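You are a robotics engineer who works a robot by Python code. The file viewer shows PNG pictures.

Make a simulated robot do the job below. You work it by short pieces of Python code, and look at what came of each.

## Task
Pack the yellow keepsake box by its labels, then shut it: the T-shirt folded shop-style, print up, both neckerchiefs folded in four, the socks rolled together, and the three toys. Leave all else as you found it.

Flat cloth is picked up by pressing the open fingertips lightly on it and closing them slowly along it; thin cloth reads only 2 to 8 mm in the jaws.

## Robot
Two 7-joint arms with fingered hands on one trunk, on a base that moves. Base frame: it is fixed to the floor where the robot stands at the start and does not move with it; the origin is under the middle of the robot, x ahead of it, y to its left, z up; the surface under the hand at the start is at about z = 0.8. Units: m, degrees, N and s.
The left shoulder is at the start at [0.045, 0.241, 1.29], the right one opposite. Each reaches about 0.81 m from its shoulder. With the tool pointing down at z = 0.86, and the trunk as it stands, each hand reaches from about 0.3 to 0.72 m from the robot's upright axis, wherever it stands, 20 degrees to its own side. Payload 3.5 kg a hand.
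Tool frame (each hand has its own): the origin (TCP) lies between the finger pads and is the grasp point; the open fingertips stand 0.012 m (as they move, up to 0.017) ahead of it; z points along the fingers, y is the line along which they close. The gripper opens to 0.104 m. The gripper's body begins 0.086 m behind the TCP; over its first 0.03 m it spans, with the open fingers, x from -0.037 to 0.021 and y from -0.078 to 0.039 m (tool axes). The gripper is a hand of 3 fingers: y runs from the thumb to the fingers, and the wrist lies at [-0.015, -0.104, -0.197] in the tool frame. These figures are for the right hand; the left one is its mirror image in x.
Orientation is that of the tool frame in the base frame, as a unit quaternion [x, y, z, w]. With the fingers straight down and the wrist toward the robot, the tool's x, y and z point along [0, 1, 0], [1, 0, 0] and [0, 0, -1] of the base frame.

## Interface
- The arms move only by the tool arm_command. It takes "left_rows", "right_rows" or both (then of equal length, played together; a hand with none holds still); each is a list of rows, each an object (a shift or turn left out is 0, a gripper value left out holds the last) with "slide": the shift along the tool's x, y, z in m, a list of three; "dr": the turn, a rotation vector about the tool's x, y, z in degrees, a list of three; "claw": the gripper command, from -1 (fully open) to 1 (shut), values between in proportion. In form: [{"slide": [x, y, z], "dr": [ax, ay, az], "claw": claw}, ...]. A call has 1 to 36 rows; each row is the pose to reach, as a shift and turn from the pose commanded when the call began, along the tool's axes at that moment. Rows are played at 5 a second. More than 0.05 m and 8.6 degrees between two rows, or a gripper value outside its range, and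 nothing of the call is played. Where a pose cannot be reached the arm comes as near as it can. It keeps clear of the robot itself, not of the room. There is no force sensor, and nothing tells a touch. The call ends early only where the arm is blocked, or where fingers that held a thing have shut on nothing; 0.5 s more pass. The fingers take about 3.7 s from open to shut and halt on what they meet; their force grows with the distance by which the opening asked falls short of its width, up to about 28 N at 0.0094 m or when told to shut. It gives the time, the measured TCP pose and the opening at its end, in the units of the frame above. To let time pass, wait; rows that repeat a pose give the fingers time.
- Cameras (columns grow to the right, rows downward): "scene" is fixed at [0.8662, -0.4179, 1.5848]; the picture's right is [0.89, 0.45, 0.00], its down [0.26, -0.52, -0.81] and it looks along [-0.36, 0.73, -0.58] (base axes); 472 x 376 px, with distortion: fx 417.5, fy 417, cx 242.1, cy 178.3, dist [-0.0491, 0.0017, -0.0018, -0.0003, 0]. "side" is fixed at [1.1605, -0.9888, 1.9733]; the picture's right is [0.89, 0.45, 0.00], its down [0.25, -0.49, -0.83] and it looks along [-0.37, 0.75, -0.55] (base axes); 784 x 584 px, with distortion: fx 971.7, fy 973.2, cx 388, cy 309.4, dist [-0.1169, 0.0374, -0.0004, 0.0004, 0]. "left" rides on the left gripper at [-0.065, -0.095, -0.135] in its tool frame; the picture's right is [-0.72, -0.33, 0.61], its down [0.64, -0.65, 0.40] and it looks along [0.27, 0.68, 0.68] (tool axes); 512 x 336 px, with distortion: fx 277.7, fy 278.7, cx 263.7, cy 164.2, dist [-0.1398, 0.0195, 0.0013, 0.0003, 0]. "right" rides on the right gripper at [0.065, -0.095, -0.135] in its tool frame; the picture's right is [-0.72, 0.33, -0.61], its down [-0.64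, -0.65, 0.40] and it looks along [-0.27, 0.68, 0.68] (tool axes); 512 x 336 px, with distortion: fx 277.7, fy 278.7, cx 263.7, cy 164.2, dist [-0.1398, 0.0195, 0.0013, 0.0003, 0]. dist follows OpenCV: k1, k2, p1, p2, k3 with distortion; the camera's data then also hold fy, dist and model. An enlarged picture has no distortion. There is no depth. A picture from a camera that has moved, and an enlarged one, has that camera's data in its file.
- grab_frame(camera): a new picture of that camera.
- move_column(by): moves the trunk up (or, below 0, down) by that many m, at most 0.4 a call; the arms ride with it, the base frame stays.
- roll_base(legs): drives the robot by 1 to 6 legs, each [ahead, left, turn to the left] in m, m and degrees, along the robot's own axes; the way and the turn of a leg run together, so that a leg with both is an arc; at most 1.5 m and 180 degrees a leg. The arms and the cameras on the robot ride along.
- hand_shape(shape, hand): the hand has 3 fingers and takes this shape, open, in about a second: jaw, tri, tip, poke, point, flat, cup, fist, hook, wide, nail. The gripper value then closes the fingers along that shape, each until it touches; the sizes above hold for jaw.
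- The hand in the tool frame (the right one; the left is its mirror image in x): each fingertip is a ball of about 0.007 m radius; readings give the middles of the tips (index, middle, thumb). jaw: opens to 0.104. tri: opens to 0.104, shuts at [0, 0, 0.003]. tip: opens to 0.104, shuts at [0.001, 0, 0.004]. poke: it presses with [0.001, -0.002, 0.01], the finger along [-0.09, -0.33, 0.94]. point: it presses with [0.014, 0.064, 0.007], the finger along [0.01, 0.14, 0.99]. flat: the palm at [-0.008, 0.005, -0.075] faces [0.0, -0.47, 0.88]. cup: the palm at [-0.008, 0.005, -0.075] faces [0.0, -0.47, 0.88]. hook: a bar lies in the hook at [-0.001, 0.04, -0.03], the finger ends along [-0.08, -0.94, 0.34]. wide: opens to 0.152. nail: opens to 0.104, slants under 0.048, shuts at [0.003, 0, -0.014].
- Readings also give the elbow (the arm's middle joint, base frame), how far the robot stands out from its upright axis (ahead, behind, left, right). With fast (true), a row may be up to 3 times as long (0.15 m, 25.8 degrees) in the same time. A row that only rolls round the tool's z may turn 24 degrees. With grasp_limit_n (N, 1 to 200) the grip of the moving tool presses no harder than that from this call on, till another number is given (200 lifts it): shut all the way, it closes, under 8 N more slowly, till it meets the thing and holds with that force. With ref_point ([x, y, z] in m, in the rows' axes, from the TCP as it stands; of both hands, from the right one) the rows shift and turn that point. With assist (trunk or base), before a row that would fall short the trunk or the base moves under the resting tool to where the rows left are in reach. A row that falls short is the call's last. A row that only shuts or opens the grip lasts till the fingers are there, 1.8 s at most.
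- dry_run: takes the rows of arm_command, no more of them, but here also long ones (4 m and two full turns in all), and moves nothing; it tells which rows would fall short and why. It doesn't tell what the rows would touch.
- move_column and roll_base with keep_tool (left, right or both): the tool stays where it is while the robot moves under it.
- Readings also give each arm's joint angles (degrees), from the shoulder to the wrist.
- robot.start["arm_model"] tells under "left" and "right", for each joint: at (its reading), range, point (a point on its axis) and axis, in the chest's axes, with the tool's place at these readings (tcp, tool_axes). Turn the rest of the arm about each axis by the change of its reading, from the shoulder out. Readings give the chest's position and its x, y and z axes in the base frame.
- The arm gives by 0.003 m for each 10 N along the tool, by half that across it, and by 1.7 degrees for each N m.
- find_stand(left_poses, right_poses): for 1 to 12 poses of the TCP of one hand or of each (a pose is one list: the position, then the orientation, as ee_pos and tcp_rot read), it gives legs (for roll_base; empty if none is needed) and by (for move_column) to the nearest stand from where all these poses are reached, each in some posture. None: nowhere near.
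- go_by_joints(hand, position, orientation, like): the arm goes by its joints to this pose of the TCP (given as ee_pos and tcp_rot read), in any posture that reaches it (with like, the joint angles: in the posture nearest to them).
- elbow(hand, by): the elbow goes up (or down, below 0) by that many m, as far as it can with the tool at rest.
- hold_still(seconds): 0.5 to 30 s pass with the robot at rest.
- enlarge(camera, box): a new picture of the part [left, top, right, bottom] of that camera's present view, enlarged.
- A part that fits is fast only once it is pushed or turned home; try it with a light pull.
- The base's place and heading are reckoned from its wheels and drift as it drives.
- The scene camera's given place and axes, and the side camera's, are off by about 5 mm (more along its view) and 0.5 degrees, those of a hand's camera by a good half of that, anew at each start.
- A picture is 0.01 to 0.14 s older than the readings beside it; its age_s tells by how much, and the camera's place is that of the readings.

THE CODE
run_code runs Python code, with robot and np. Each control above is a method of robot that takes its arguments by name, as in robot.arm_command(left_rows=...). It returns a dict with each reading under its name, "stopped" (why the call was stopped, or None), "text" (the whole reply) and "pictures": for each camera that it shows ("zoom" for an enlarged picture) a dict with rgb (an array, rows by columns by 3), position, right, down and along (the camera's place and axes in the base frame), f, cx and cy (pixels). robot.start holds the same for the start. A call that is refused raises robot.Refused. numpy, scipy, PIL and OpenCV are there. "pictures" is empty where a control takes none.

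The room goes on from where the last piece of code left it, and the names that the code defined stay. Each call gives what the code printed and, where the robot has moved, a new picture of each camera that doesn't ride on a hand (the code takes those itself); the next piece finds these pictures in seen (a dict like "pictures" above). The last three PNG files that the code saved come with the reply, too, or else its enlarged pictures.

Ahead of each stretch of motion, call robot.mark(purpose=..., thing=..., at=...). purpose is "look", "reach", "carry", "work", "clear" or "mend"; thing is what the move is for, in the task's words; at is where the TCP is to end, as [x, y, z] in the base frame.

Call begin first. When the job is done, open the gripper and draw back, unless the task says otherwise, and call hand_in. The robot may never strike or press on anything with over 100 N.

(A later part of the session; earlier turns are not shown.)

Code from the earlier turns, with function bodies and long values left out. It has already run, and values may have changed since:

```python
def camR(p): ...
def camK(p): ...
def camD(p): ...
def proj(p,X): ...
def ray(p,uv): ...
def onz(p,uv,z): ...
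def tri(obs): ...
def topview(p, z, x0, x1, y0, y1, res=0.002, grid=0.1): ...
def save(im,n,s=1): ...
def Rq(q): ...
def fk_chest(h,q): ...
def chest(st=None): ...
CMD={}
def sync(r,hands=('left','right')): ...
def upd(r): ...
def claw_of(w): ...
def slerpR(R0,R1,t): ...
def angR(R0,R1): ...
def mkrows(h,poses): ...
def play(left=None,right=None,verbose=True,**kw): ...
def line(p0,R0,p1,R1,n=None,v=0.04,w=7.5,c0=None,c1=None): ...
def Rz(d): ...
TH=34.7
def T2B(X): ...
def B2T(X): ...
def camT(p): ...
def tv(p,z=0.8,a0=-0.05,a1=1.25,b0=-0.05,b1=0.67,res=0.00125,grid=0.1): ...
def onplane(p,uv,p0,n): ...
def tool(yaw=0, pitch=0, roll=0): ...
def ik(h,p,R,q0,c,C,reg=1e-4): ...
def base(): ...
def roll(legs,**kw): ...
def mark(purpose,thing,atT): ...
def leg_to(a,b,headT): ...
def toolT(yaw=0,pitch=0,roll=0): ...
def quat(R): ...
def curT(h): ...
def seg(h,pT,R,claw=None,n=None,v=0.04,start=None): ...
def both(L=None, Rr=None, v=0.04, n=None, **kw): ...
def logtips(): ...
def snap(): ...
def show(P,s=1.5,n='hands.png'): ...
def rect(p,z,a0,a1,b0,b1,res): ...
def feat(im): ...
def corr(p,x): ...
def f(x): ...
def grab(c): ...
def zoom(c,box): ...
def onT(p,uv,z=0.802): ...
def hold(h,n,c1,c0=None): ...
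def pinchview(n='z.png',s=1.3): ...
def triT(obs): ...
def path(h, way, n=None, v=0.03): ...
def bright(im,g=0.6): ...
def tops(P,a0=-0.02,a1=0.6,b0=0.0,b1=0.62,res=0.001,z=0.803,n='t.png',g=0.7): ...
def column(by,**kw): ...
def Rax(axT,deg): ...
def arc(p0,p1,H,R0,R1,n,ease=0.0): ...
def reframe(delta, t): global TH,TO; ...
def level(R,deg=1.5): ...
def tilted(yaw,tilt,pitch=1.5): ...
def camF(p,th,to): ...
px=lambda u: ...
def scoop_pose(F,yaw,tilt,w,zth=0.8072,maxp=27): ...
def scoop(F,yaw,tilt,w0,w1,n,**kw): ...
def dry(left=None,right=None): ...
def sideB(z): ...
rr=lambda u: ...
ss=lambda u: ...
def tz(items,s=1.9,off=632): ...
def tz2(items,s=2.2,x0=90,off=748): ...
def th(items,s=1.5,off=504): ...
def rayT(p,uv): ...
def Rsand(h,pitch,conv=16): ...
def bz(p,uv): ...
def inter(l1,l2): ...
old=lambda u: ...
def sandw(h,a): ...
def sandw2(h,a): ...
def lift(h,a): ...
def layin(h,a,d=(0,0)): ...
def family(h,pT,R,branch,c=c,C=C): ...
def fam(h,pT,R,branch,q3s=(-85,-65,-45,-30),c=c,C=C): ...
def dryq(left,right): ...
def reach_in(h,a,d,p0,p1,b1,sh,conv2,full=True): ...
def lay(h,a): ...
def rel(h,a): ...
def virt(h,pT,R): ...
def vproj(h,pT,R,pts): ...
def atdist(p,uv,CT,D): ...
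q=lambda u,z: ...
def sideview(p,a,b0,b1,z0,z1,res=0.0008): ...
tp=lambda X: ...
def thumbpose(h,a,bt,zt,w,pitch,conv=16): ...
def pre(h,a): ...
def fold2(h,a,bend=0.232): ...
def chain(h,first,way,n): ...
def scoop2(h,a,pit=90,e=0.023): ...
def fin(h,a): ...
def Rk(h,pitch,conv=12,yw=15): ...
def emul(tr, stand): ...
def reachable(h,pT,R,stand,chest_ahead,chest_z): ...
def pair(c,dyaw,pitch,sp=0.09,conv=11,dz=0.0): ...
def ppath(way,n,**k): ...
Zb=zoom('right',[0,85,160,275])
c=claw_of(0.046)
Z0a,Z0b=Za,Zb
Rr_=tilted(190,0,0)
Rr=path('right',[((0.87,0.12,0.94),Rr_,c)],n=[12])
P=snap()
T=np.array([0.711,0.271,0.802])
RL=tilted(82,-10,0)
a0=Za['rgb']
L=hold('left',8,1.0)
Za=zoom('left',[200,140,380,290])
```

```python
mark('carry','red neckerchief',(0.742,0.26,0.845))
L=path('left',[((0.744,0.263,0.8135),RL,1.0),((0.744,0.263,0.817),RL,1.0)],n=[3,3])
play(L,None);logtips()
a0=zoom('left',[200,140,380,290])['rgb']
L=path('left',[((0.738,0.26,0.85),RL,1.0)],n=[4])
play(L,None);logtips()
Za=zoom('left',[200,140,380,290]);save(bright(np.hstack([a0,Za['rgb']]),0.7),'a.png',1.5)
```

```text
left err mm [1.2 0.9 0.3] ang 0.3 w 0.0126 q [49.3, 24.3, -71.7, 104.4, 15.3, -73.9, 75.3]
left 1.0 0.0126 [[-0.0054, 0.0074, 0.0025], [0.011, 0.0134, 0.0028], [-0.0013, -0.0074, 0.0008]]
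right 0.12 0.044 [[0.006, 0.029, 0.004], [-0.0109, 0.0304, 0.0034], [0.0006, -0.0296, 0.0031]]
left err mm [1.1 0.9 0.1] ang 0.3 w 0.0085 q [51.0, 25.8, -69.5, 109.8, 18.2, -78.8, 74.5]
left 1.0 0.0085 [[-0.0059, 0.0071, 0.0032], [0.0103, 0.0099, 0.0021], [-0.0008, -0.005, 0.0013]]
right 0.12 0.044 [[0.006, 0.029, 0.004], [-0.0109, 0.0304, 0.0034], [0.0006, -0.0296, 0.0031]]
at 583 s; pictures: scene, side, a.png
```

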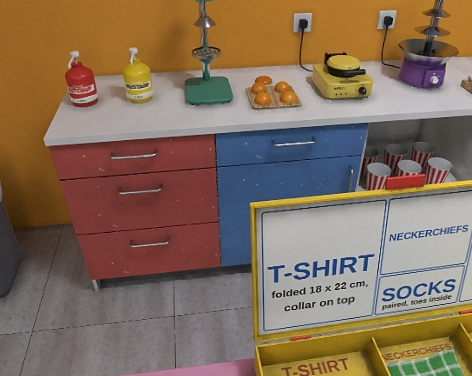

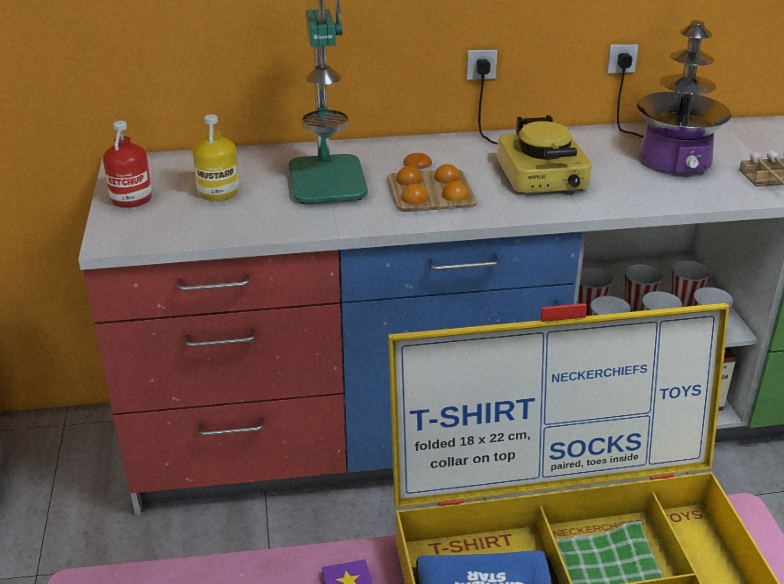

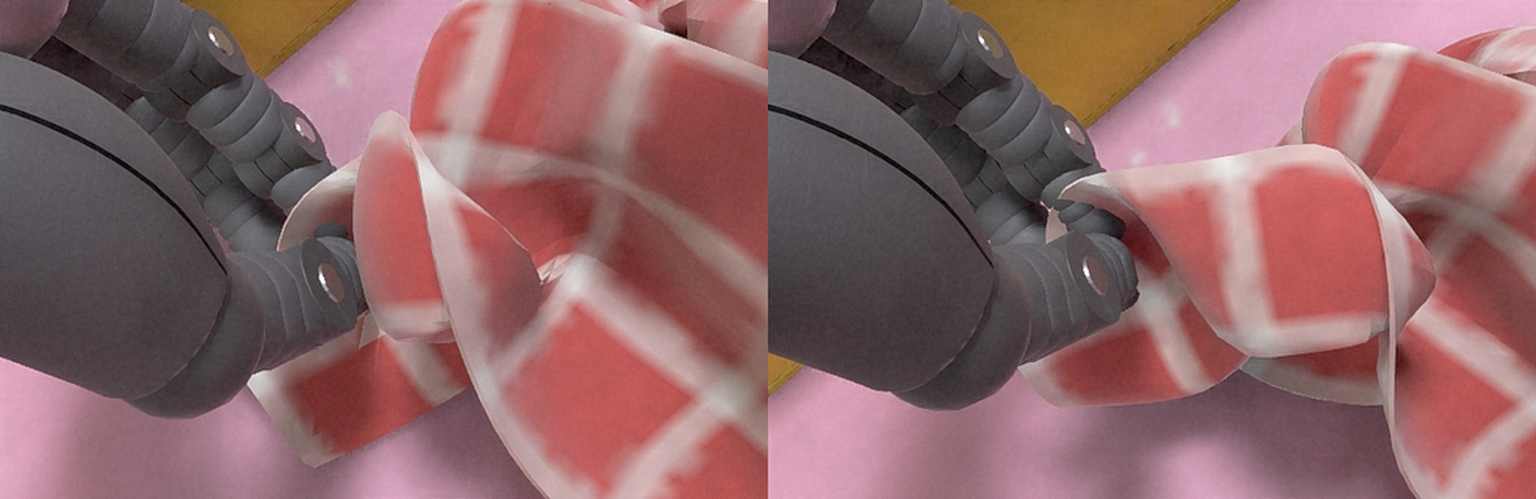

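```python
mark('work','red neckerchief',(0.712,0.25,0.99))
L=path('left',[((0.72,0.255,0.91),tilted(60,-5,0),1.0),((0.712,0.25,0.99),tilted(35,0,0),1.0)],n=[4,5])
if dry(L,None): play(L,None)
P=snap();show(P)
```

```text
left err mm [ 1.1 -0.1  0.6] ang 0.3 w 0.0059 q [72.6, 36.8, -65.1, 117.4, 60.8, -73.2, 25.2]
at 585 s; pictures: scene, side, hands.png
```

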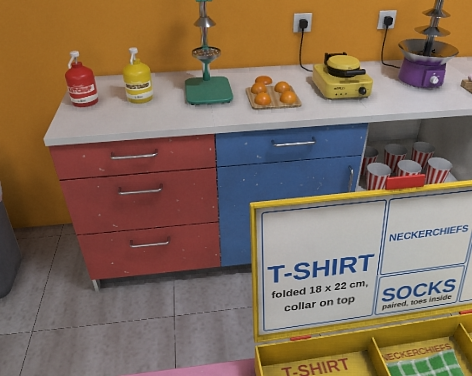

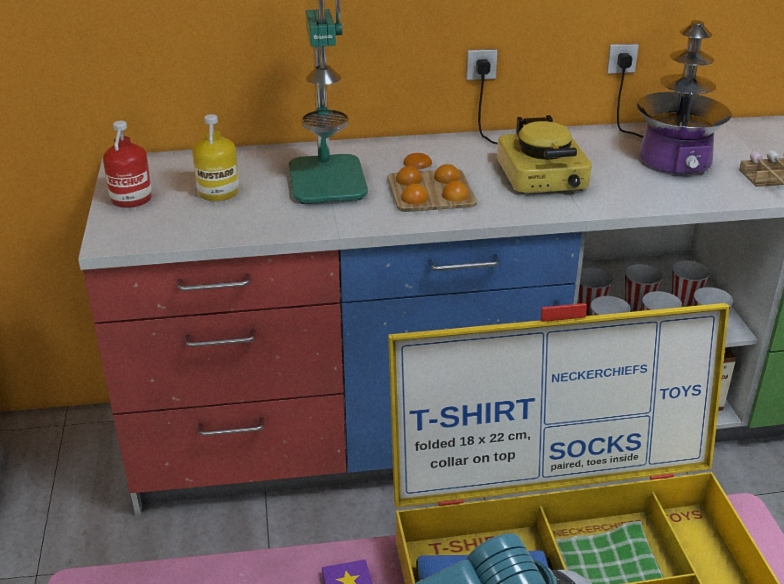

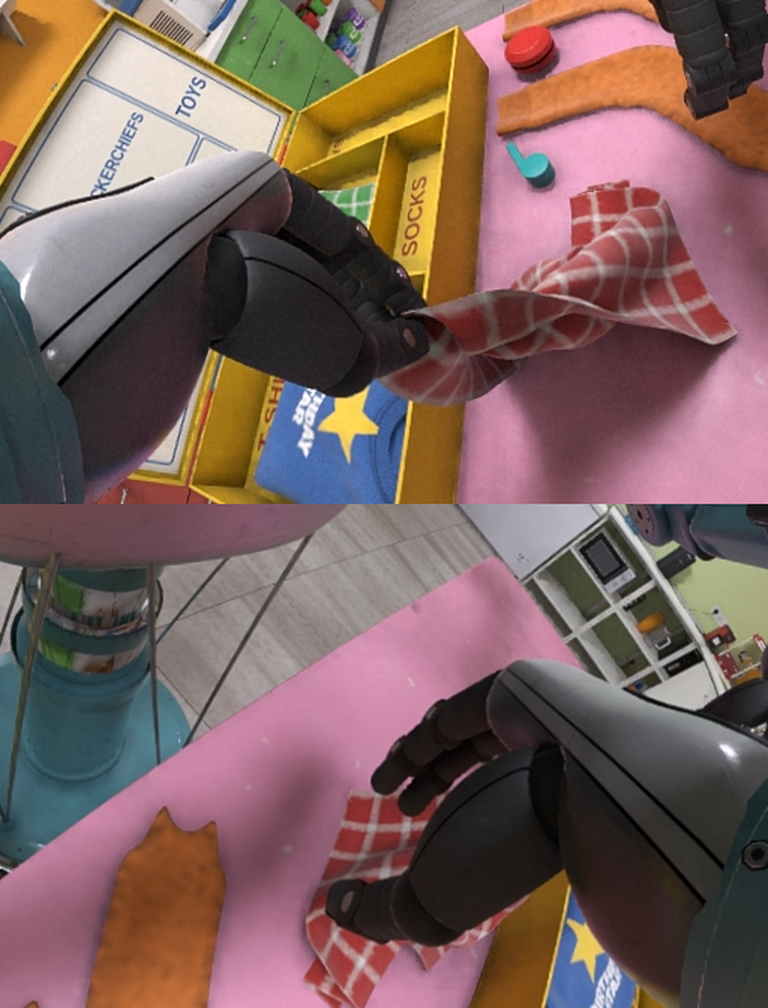

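```python
Za=zoom('left',[390,130,512,260]);Zb=zoom('right',[190,160,330,270])
save(bright(np.hstack([Za['rgb'],Zb['rgb']]),0.7),'a.png',1.5)
th([('corner',(735,337),(349,790))])
```

```text
corner [0.752 0.125 0.798] [0.002 0.002]
at 585 s; pictures: a.png
```

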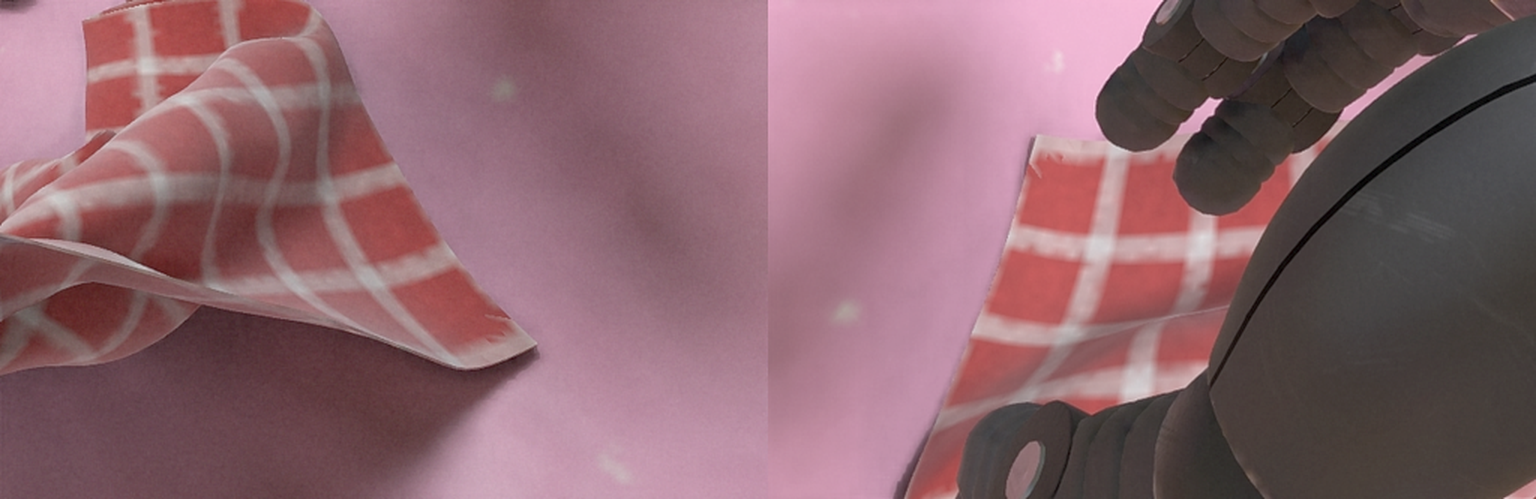

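```python
for n_,u,v in [('tip',(538,347),(1035-768,136)),('s1',(462,369),(1120-768,140)),('x11',(372,278),(1100-768,243)),('x21',(285,283),(1203-768,241)),('e1',(458,258),(1008-768,238)),('e2',(403,172),(973-768,328)),('s3',(290,323),(1305-768,150))]:
    X,e=triT([(Za,np.array(u)/1.5),(Zb,np.array(v)/1.5)]);print(n_,X.round(3),e)
T=np.array([0.752,0.125,0.802])
for D in (0.026,):print(atdist(Za,np.array([462,369])/1.5,T,D))
for uv,D in (((380,340),0.052),((290,320),0.078)):print(atdist(Za,np.array(uv)/1.5,T,D))
```

```text
tip [0.754 0.125 0.801] [0.0009 0.0009]
s1 [0.744 0.141 0.816] [0.0008 0.0008]
x11 [0.771 0.156 0.812] [0.0013 0.0013]
x21 [0.763 0.173 0.835] [0.0024 0.0024]
e1 [0.781 0.138 0.796] [0.0001 0.0001]
e2 [0.808 0.146 0.796] [0.0006 0.0006]
s3 [0.743 0.17  0.867] [0.0018 0.0018]
[0.7525 0.1419 0.7822]
[0.7651 0.1606 0.7664]
[0.7745 0.1851 0.7577]
at 585 s; pictures: none, as the robot has not moved
```

```python
mark('reach','red neckerchief',(0.752,0.157,0.818))
RR=tilted(192,-18,0);print((Rz(-TH)@RR)[:,2])
c=claw_of(0.048)
Rr=path('right',[((0.79,0.11,0.89),tilted(191,-10,0),c),((0.752,0.135,0.848),RR,c),((0.752,0.157,0.818),RR,c)],n=[4,3,3])
ok=dry(None,Rr)
if ok:
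    play(None,Rr)
    P=snap();show(P)
```

```text
[-0.0642  0.3023 -0.9511]
right err mm [-0.9 -1.1  1.7] ang 0.4 w 0.0474 q [34.1, 21.7, -54.4, 109.6, 52.9, -68.9, -54.0]
at 588 s; pictures: scene, side, hands.png
```

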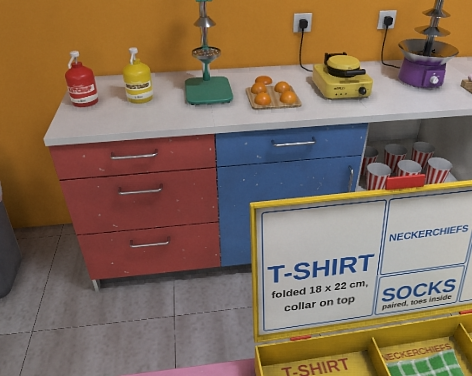

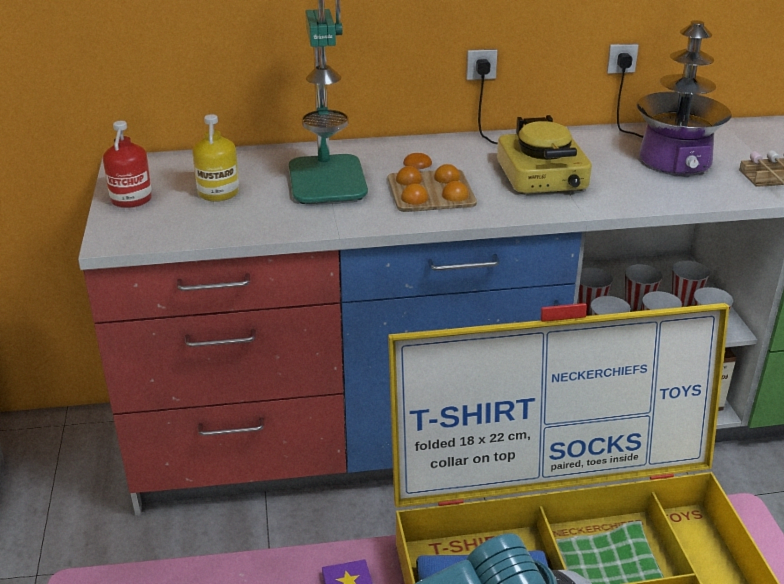

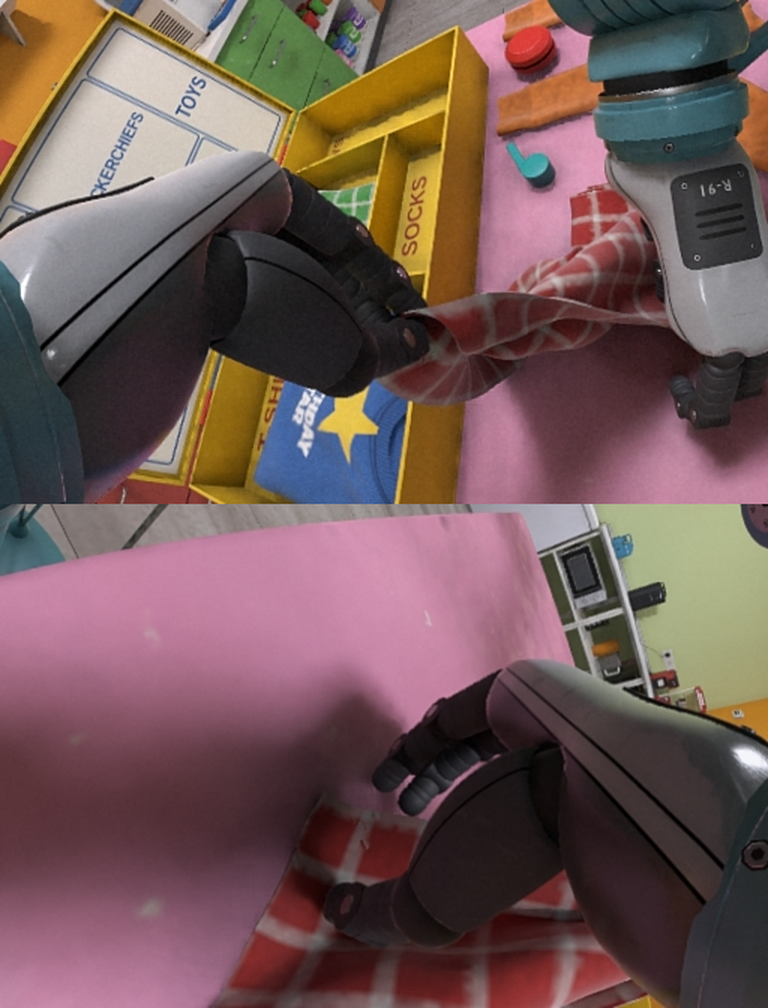

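```python
Rr=hold('right',8,1.0)
play(None,Rr,grasp_limit_n=10);logtips()
a0=zoom('right',[150,150,340,290])['rgb']
mark('carry','red neckerchief',(0.752,0.14,0.87))
Rr=path('right',[((0.75,0.135,0.865),tilted(190,-10,0),1.0)],n=[4])
play(None,Rr);logtips()
P=snap();show(P)
Za=zoom('right',[150,150,340,290]);save(bright(np.hstack([a0,Za['rgb']]),0.6),'a.png',1.5)
```

```text
right err mm [-0.9 -1.   1.5] ang 0.4 w 0.0118 q [34.0, 21.7, -54.4, 109.6, 52.9, -68.8, -54.0]
left 1.0 0.0059 [[-0.0059, 0.0071, 0.0032], [0.0111, 0.0092, 0.0035], [-0.0006, -0.0052, 0.0011]]
right 1.0 0.0118 [[0.0059, 0.007, 0.0022], [-0.0106, 0.0095, 0.0023], [0.0017, -0.0055, 0.0]]
right err mm [-1.2 -1.   1.8] ang 0.1 w 0.0059 q [37.6, 19.3, -51.8, 114.8, 57.2, -80.9, -43.0]
left 1.0 0.0059 [[-0.0059, 0.0071, 0.0032], [0.0111, 0.0092, 0.0035], [-0.0006, -0.0052, 0.0011]]
right 1.0 0.0059 [[0.0052, 0.006, 0.0032], [-0.0104, 0.0059, 0.0022], [0.001, -0.0045, 0.0014]]
at 593 s; pictures: scene, side, hands.png, a.png
```

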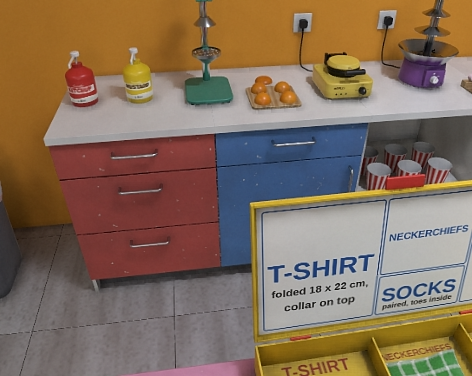

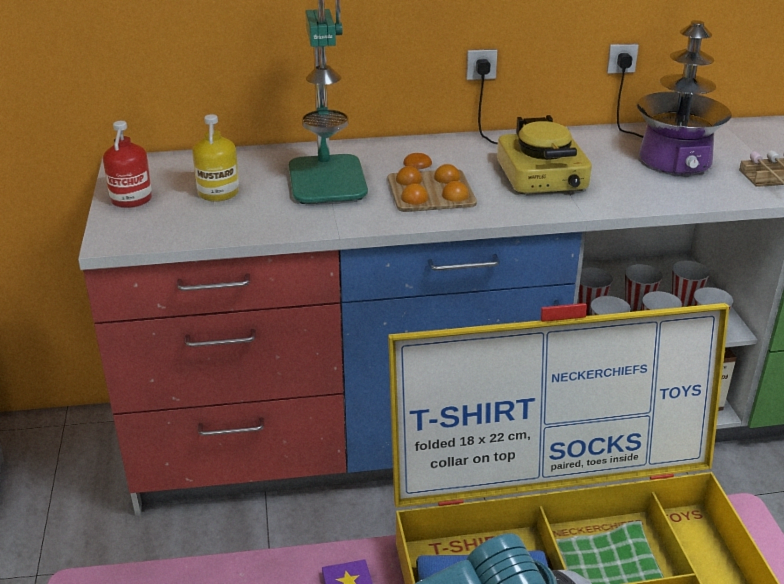

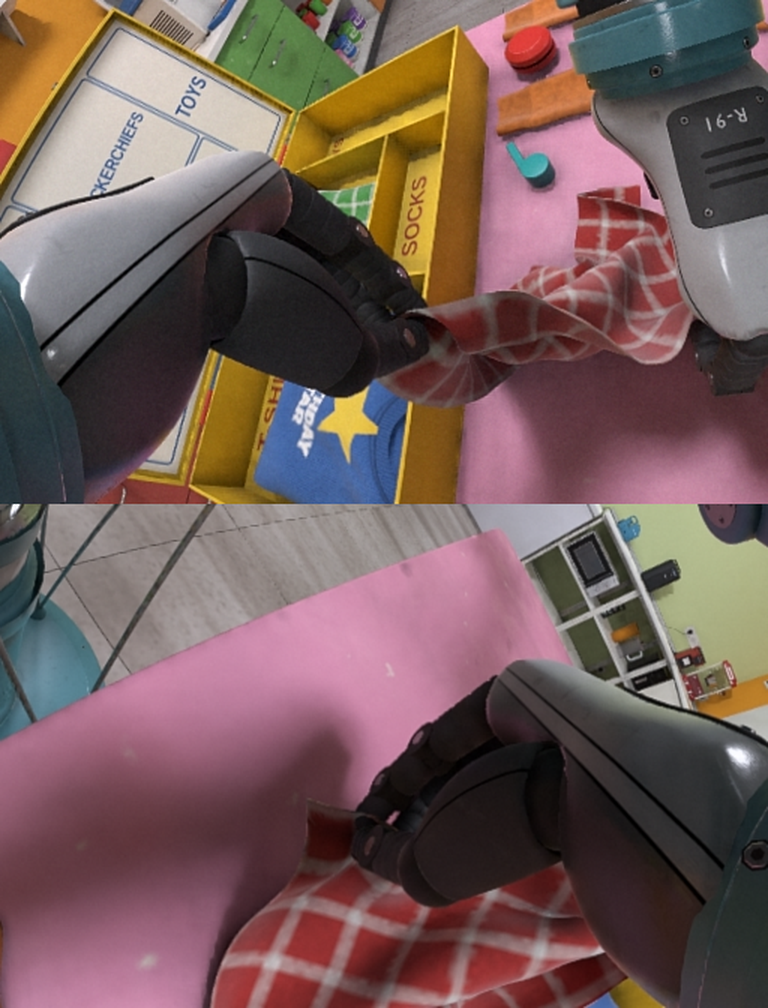

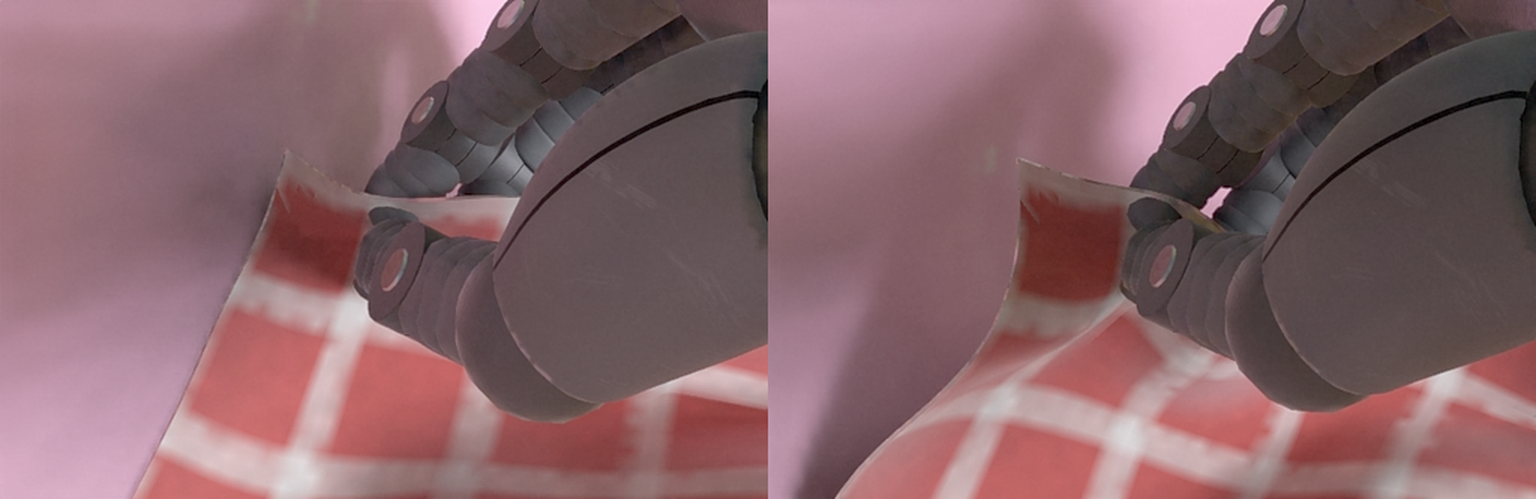

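```python
def hp(a,z,bn=0.013,sp=0.205,pl=0,dz=0,tR=13,yl=3,yr=188):
    # pl>0: fingertips lean toward +a on both hands
    return ((a,bn+sp,z+dz),tilted(yl,0,pl)),((a,bn,z),tilted(yr,tR,-pl))
def emulz(tr,stand,dz): return [(t[0]-np.array([0,0,dz]),t[1],t[2]) for t in emul(tr,stand)]
def seq(h,W,n):
    i=0 if h=='left' else 1
    first=[(T2B(W[0][i][0]),W[0][i][1],None)]
    return first+chain(h,first,[w[i] for w in W[1:]],n)
for sgn,a0 in((1,0.63),(-1,0.77)):
  W=[hp(a0,1.09),hp(a0+sgn*0.05,1.03),hp(a0+sgn*0.17,0.92),hp(a0+sgn*0.09,0.87),hp(a0,0.825)]
  for stand in((0.726,-0.26,84),(0.726,-0.30,90),(0.726,-0.34,90),(0.70,-0.30,84)):
    for dz in(0,0.08):
        L=emulz(seq('left',W,[2,3,3,3]),stand,dz);Rr=emulz(seq('right',W,[2,3,3,3]),stand,dz)
        t=dryq(L,Rr);print(sgn,stand,dz,t[0][:150])
```

```text
1 (0.726, -0.26, 84) 0 every row is in reach
1 (0.726, -0.26, 84) 0.08 every row is in reach
1 (0.726, -0.3, 90) 0 every row is in reach
1 (0.726, -0.3, 90) 0.08 every row is in reach
1 (0.726, -0.34, 90) 0 every row is in reach
1 (0.726, -0.34, 90) 0.08 every row is in reach
1 (0.7, -0.3, 84) 0 every row is in reach
1 (0.7, -0.3, 84) 0.08 every row is in reach
-1 (0.726, -0.26, 84) 0 every row is in reach
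-1 (0.726, -0.26, 84) 0.08 every row is in reach
-1 (0.726, -0.3, 90) 0 every row is in reach
-1 (0.726, -0.3, 90) 0.08 every row is in reach
-1 (0.726, -0.34, 90) 0 every row is in reach
-1 (0.726, -0.34, 90) 0.08 left hand would fall short: row 12 (row 12: the arm is stretched; short by 0.029 m and 0.0 degrees; the last pose is in reach with the trunk moved by 
-1 (0.7, -0.3, 84) 0 every row is in reach
-1 (0.7, -0.3, 84) 0.08 every row is in reach
at 593 s; pictures: scene, side
```

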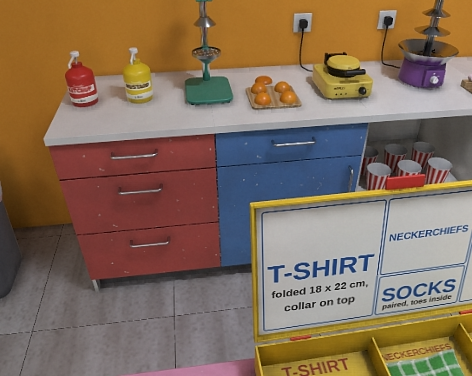

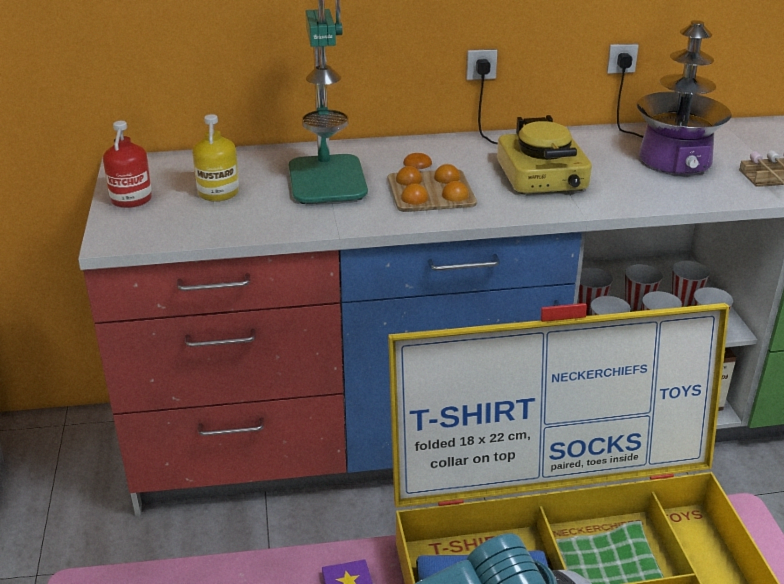

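```python
STD=(0.72,-0.305,90)
w=hp(0.635,1.12,sp=0.195)
tl=emul([(T2B(w[0][0]),w[0][1],None)],STD)[0];tr_=emul([(T2B(w[1][0]),w[1][1],None)],STD)[0]
print(B2T(tl[0]),B2T(tr_[0]))
mark('carry','red neckerchief',(B2T(tl[0])+B2T(tr_[0]))/2)
pl,pr=B2T(tl[0]),B2T(tr_[0])
L=path('left',[((0.705,0.275,1.03),tilted(18,0,0)),(pl,tl[1])],n=[6,5]);Rr=path('right',[((0.72,0.115,0.99),tilted(186,3,0)),(pr,tr_[1])],n=[6,5])
print([round(np.linalg.norm(a[0]-b[0]),3) for a,b in zip(L,Rr)])
if dry(L,Rr): play(L,Rr)
P=snap();show(P)
```

```text
[0.6946 0.3032 1.12  ] [0.6746 0.1092 1.12  ]
[np.float64(0.169), np.float64(0.165), np.float64(0.163), np.float64(0.162), np.float64(0.163), np.float64(0.166), np.float64(0.17), np.float64(0.175), np.float64(0.181), np.float64(0.188), np.float64(0.195)]
left err mm [ 1.1 -0.6  0.6] ang 0.0 w 0.0059 q [89.7, 27.7, -55.9, 83.0, 99.5, -88.3, -31.5]
right err mm [-0.2 -0.7  1.9] ang 0.4 w 0.0059 q [83.5, 4.5, -54.9, 101.7, 96.5, -88.8, 1.5]
at 597 s; pictures: scene, side, hands.png
```

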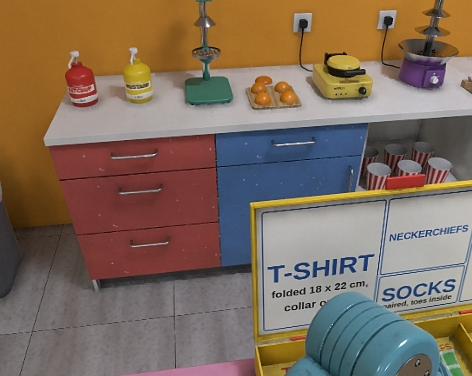

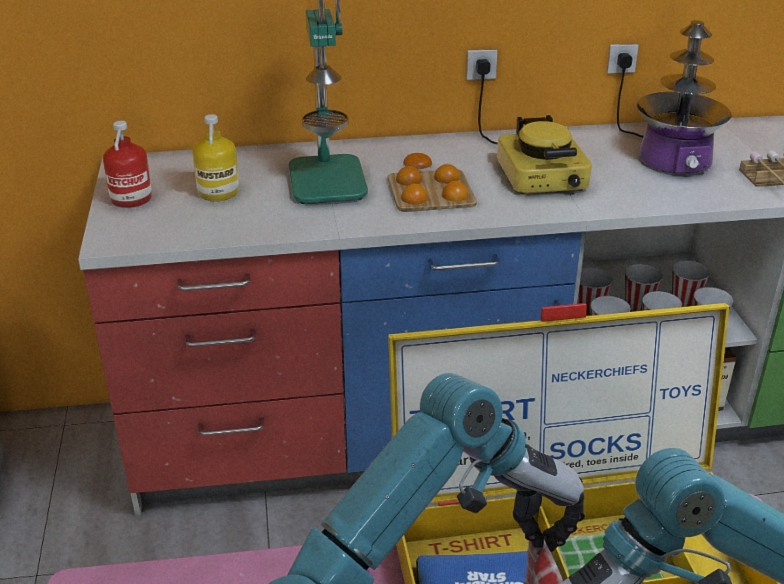

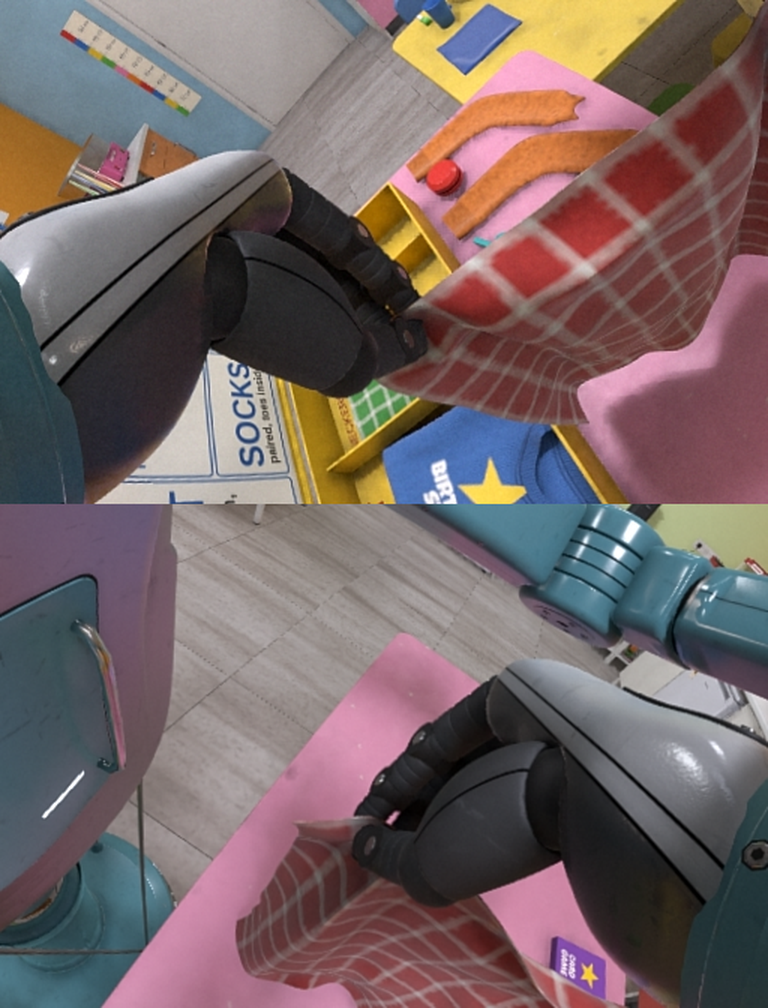

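```python
mark('carry','red neckerchief',(0.635,0.11,1.12))
r=roll([leg_to(*STD)])
print(curT('left'),curT('right'))
P=snap();show(P)
save(bright(P['left']['rgb'][0:300,240:512],0.7),'a.png',3.5)
```

```text
stopped None base T [ 0.7235 -0.304 ] head T 90.1
[0.6358 0.2079 1.1207] [0.634  0.0137 1.1218]
at 600 s; pictures: scene, side, hands.png, a.png
```

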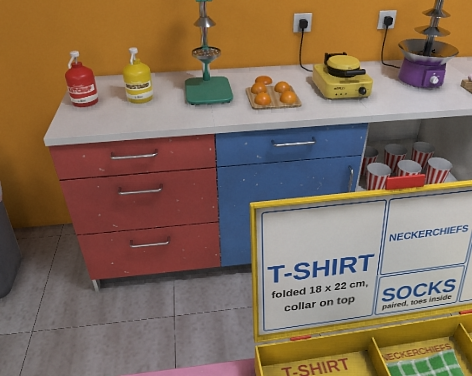

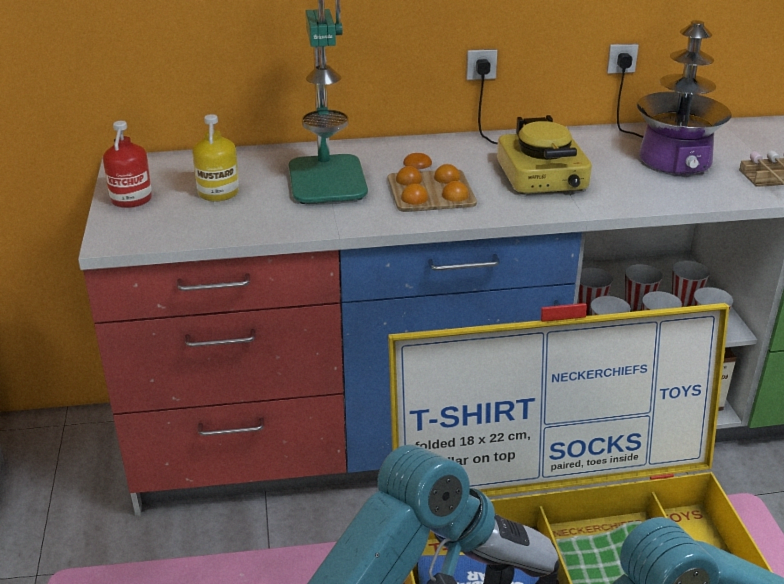

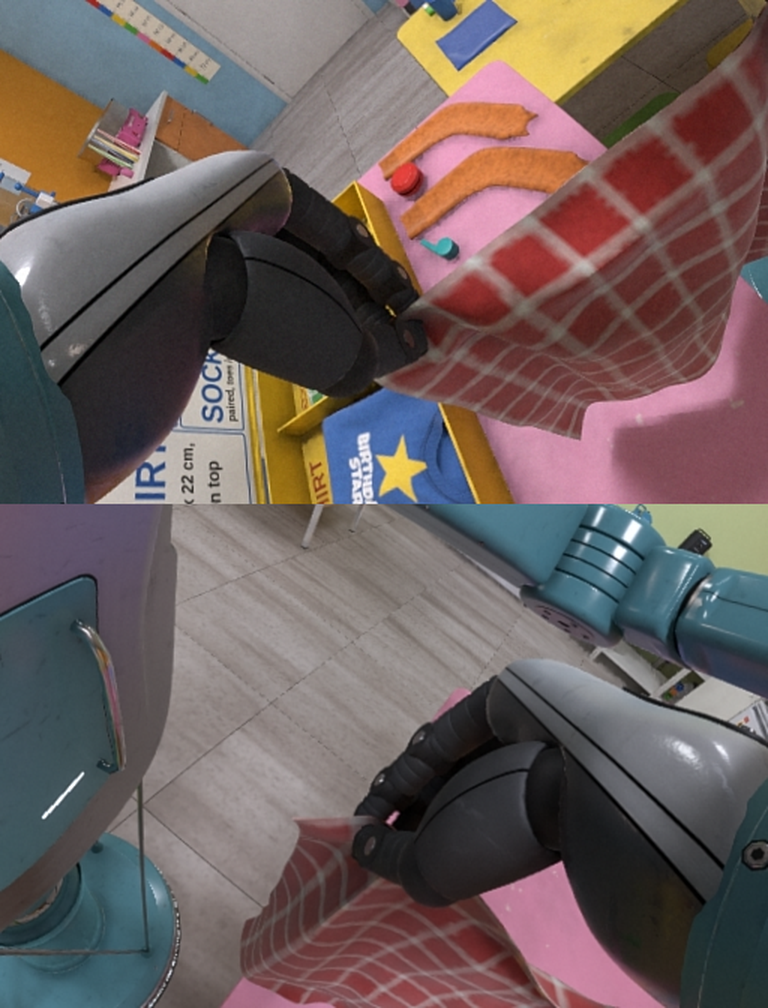

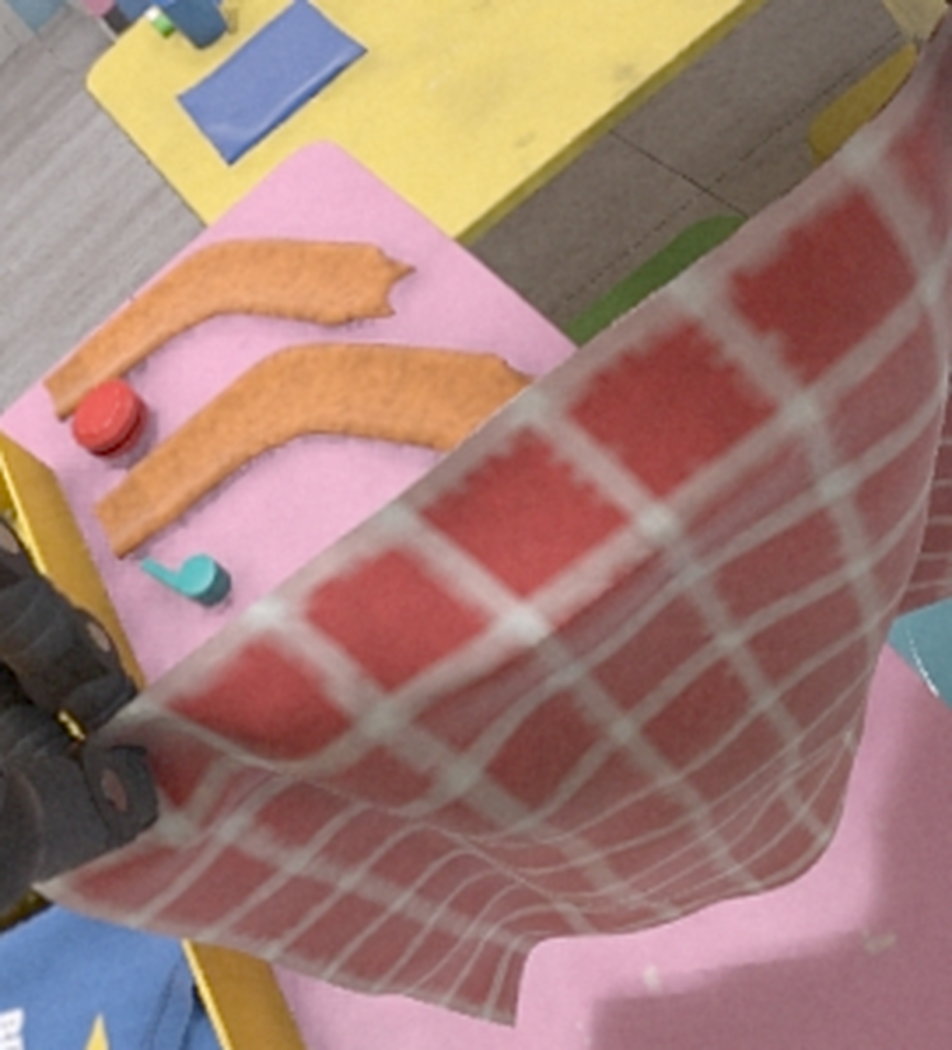

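```python
p=P['left'];f=lambda uv:np.array(uv)/3.5+[240,0]
RT=Rz(-TH)@CMD['left'][1];X=curT('left')
o=B2T(p['position']);d=Rz(-TH)@ray(p,[f((135,705))])[0];t=(X-o)@d;X0=o+t*d;print('near pinch',X0,np.linalg.norm(X0-X))
pts=[(268,600),(390,505),(525,392),(688,280),(850,148)]
def sols(uv,C,D):
    d=Rz(-TH)@ray(p,[f(uv)])[0];w=o-C;bq=w@d;disc=bq*bq-(w@w-D*D)
    if disc<0: return [o-bq*d]
    return [o+(-bq+s*np.sqrt(disc))*d for s in(1,-1)]
C=X0
for uv in pts:
    s=sols(uv,C,0.029);print([x.round(3) for x in s]);C=s[0]
print(vproj('left',curT('left'),CMD['left'][1],[curT('right')]))
tops(P,0.6,1.3,-0.1,0.36,0.0012,z=0.80)
```

```text
near pinch [0.6427 0.1974 1.121 ] 0.012630795626036083
[array([0.646, 0.168, 1.117])]
[array([0.654, 0.141, 1.107]), array([0.64 , 0.141, 1.126])]
[array([0.652, 0.111, 1.111])]
[array([0.644, 0.082, 1.118])]
[array([0.636, 0.056, 1.129])]
[[547, 4]]
at 600 s; pictures: t.png
```

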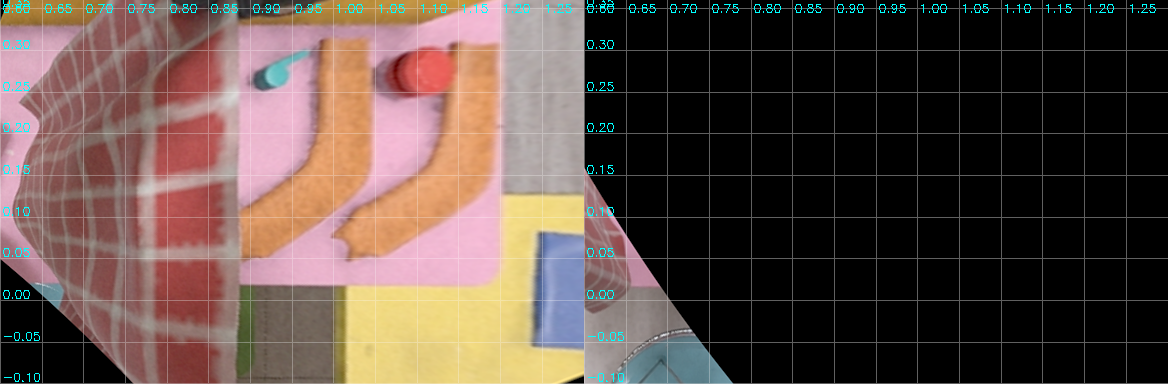

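```python
k=dict(bn=0.009,sp=0.206)
W=[hp(0.545,1.09,**k),hp(0.56,1.06,**k),hp(0.63,0.99,**k,pl=-3),hp(0.72,0.915,**k,pl=-6),hp(0.815,0.86,**k,pl=-10)]
n=[4,2,4,5,5]
L=path('left',[w[0] for w in W],n=n);Rr=path('right',[w[1] for w in W],n=n)
W2=[hp(0.70,0.862,**k,pl=0),hp(0.62,0.848,**k,pl=8),hp(0.575,0.822,**k,pl=12)]
L2=chain('left',L,[w[0] for w in W2],[4,3,3]);R2=chain('right',Rr,[w[1] for w in W2],[4,3,3])
print([(Rz(-TH)@w[1])[:,2].round(2) for w in W[-1]])
ok=dry(L+L2,Rr+R2);print(ok)
if ok:
    mark('work','red neckerchief',(0.815,0.11,0.86))
    play(L,Rr)
    P=snap();show(P);tops(P,0.48,0.92,-0.08,0.33,0.0008,z=0.803)
```

```text
[array([-0.17, -0.01, -0.98]), array([-0.14, -0.24, -0.96])]
True
left err mm [-0.1 -1.  -0.2] ang 0.2 w 0.0059 q [75.3, -5.9, -77.7, 48.8, 80.6, -64.0, -38.3]
right err mm [ 0.2 -0.1  0. ] ang 0.4 w 0.0059 q [56.5, 50.1, -75.6, 113.5, 101.6, -55.5, -45.9]
at 608 s; pictures: scene, side, hands.png, t.png
```

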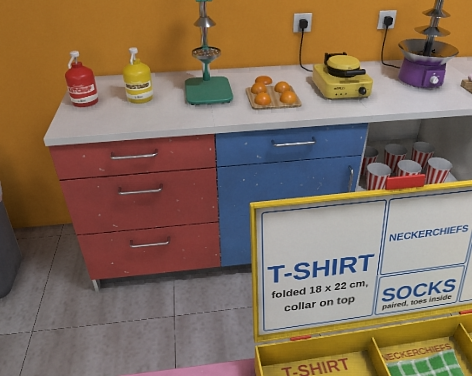

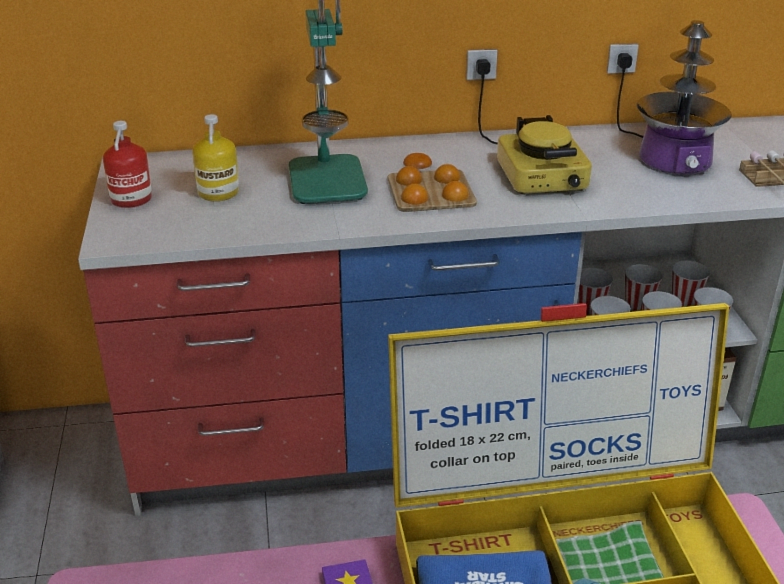

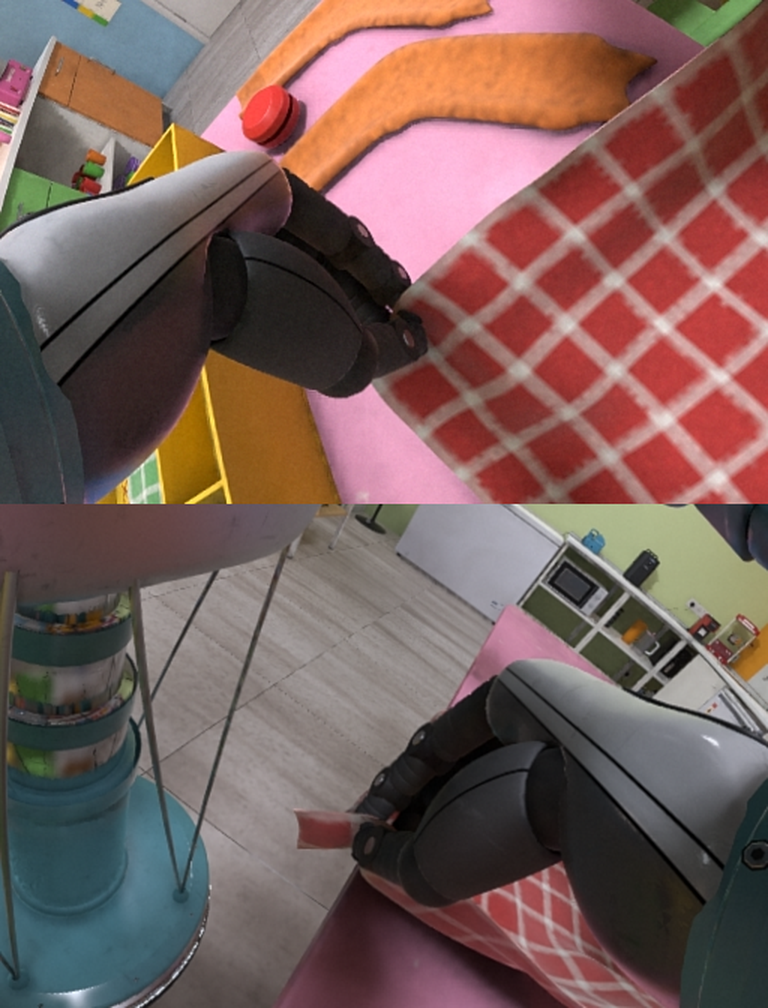

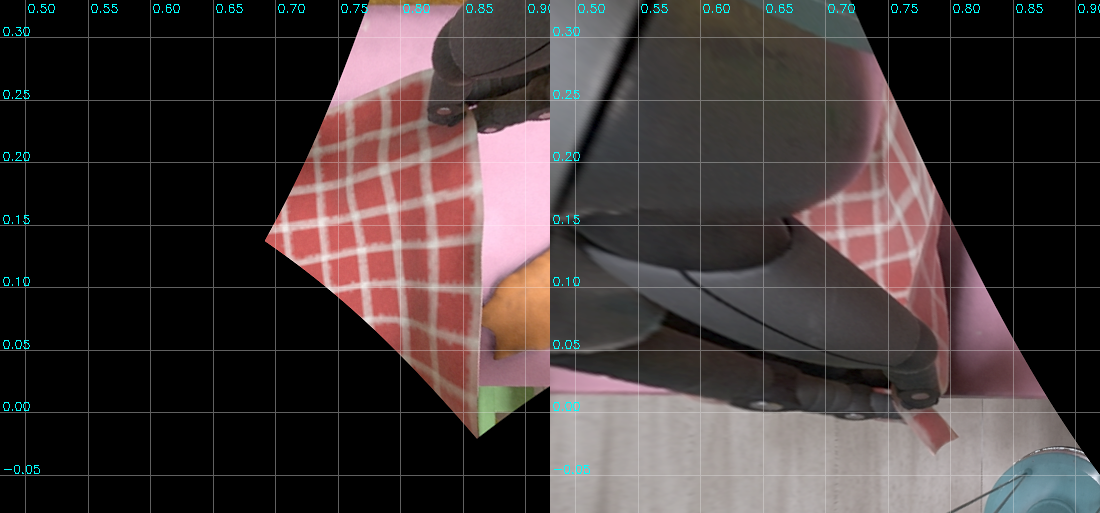

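```python
mark('work','red neckerchief',(0.675,0.11,0.865))
W=[hp(0.675,0.868,**k,pl=-8)]
L=path('left',[w[0] for w in W],n=[6]);Rr=path('right',[hp(0.675,0.868,**k,pl=0)[1]],n=[6])
if dry(L,Rr): play(L,Rr)
P=snap();show(P);tops(P,0.48,0.92,-0.08,0.33,0.0008,z=0.803)
```

```text
left err mm [ 0.6 -0.3  0.2] ang 0.2 w 0.0059 q [72.8, 20.7, -75.3, 74.4, 85.0, -66.0, -40.3]
right err mm [ 0.1 -0.1  0. ] ang 0.2 w 0.0059 q [66.6, 20.9, -83.7, 104.1, 84.7, -60.1, -18.3]
at 610 s; pictures: scene, side, hands.png, t.png
```

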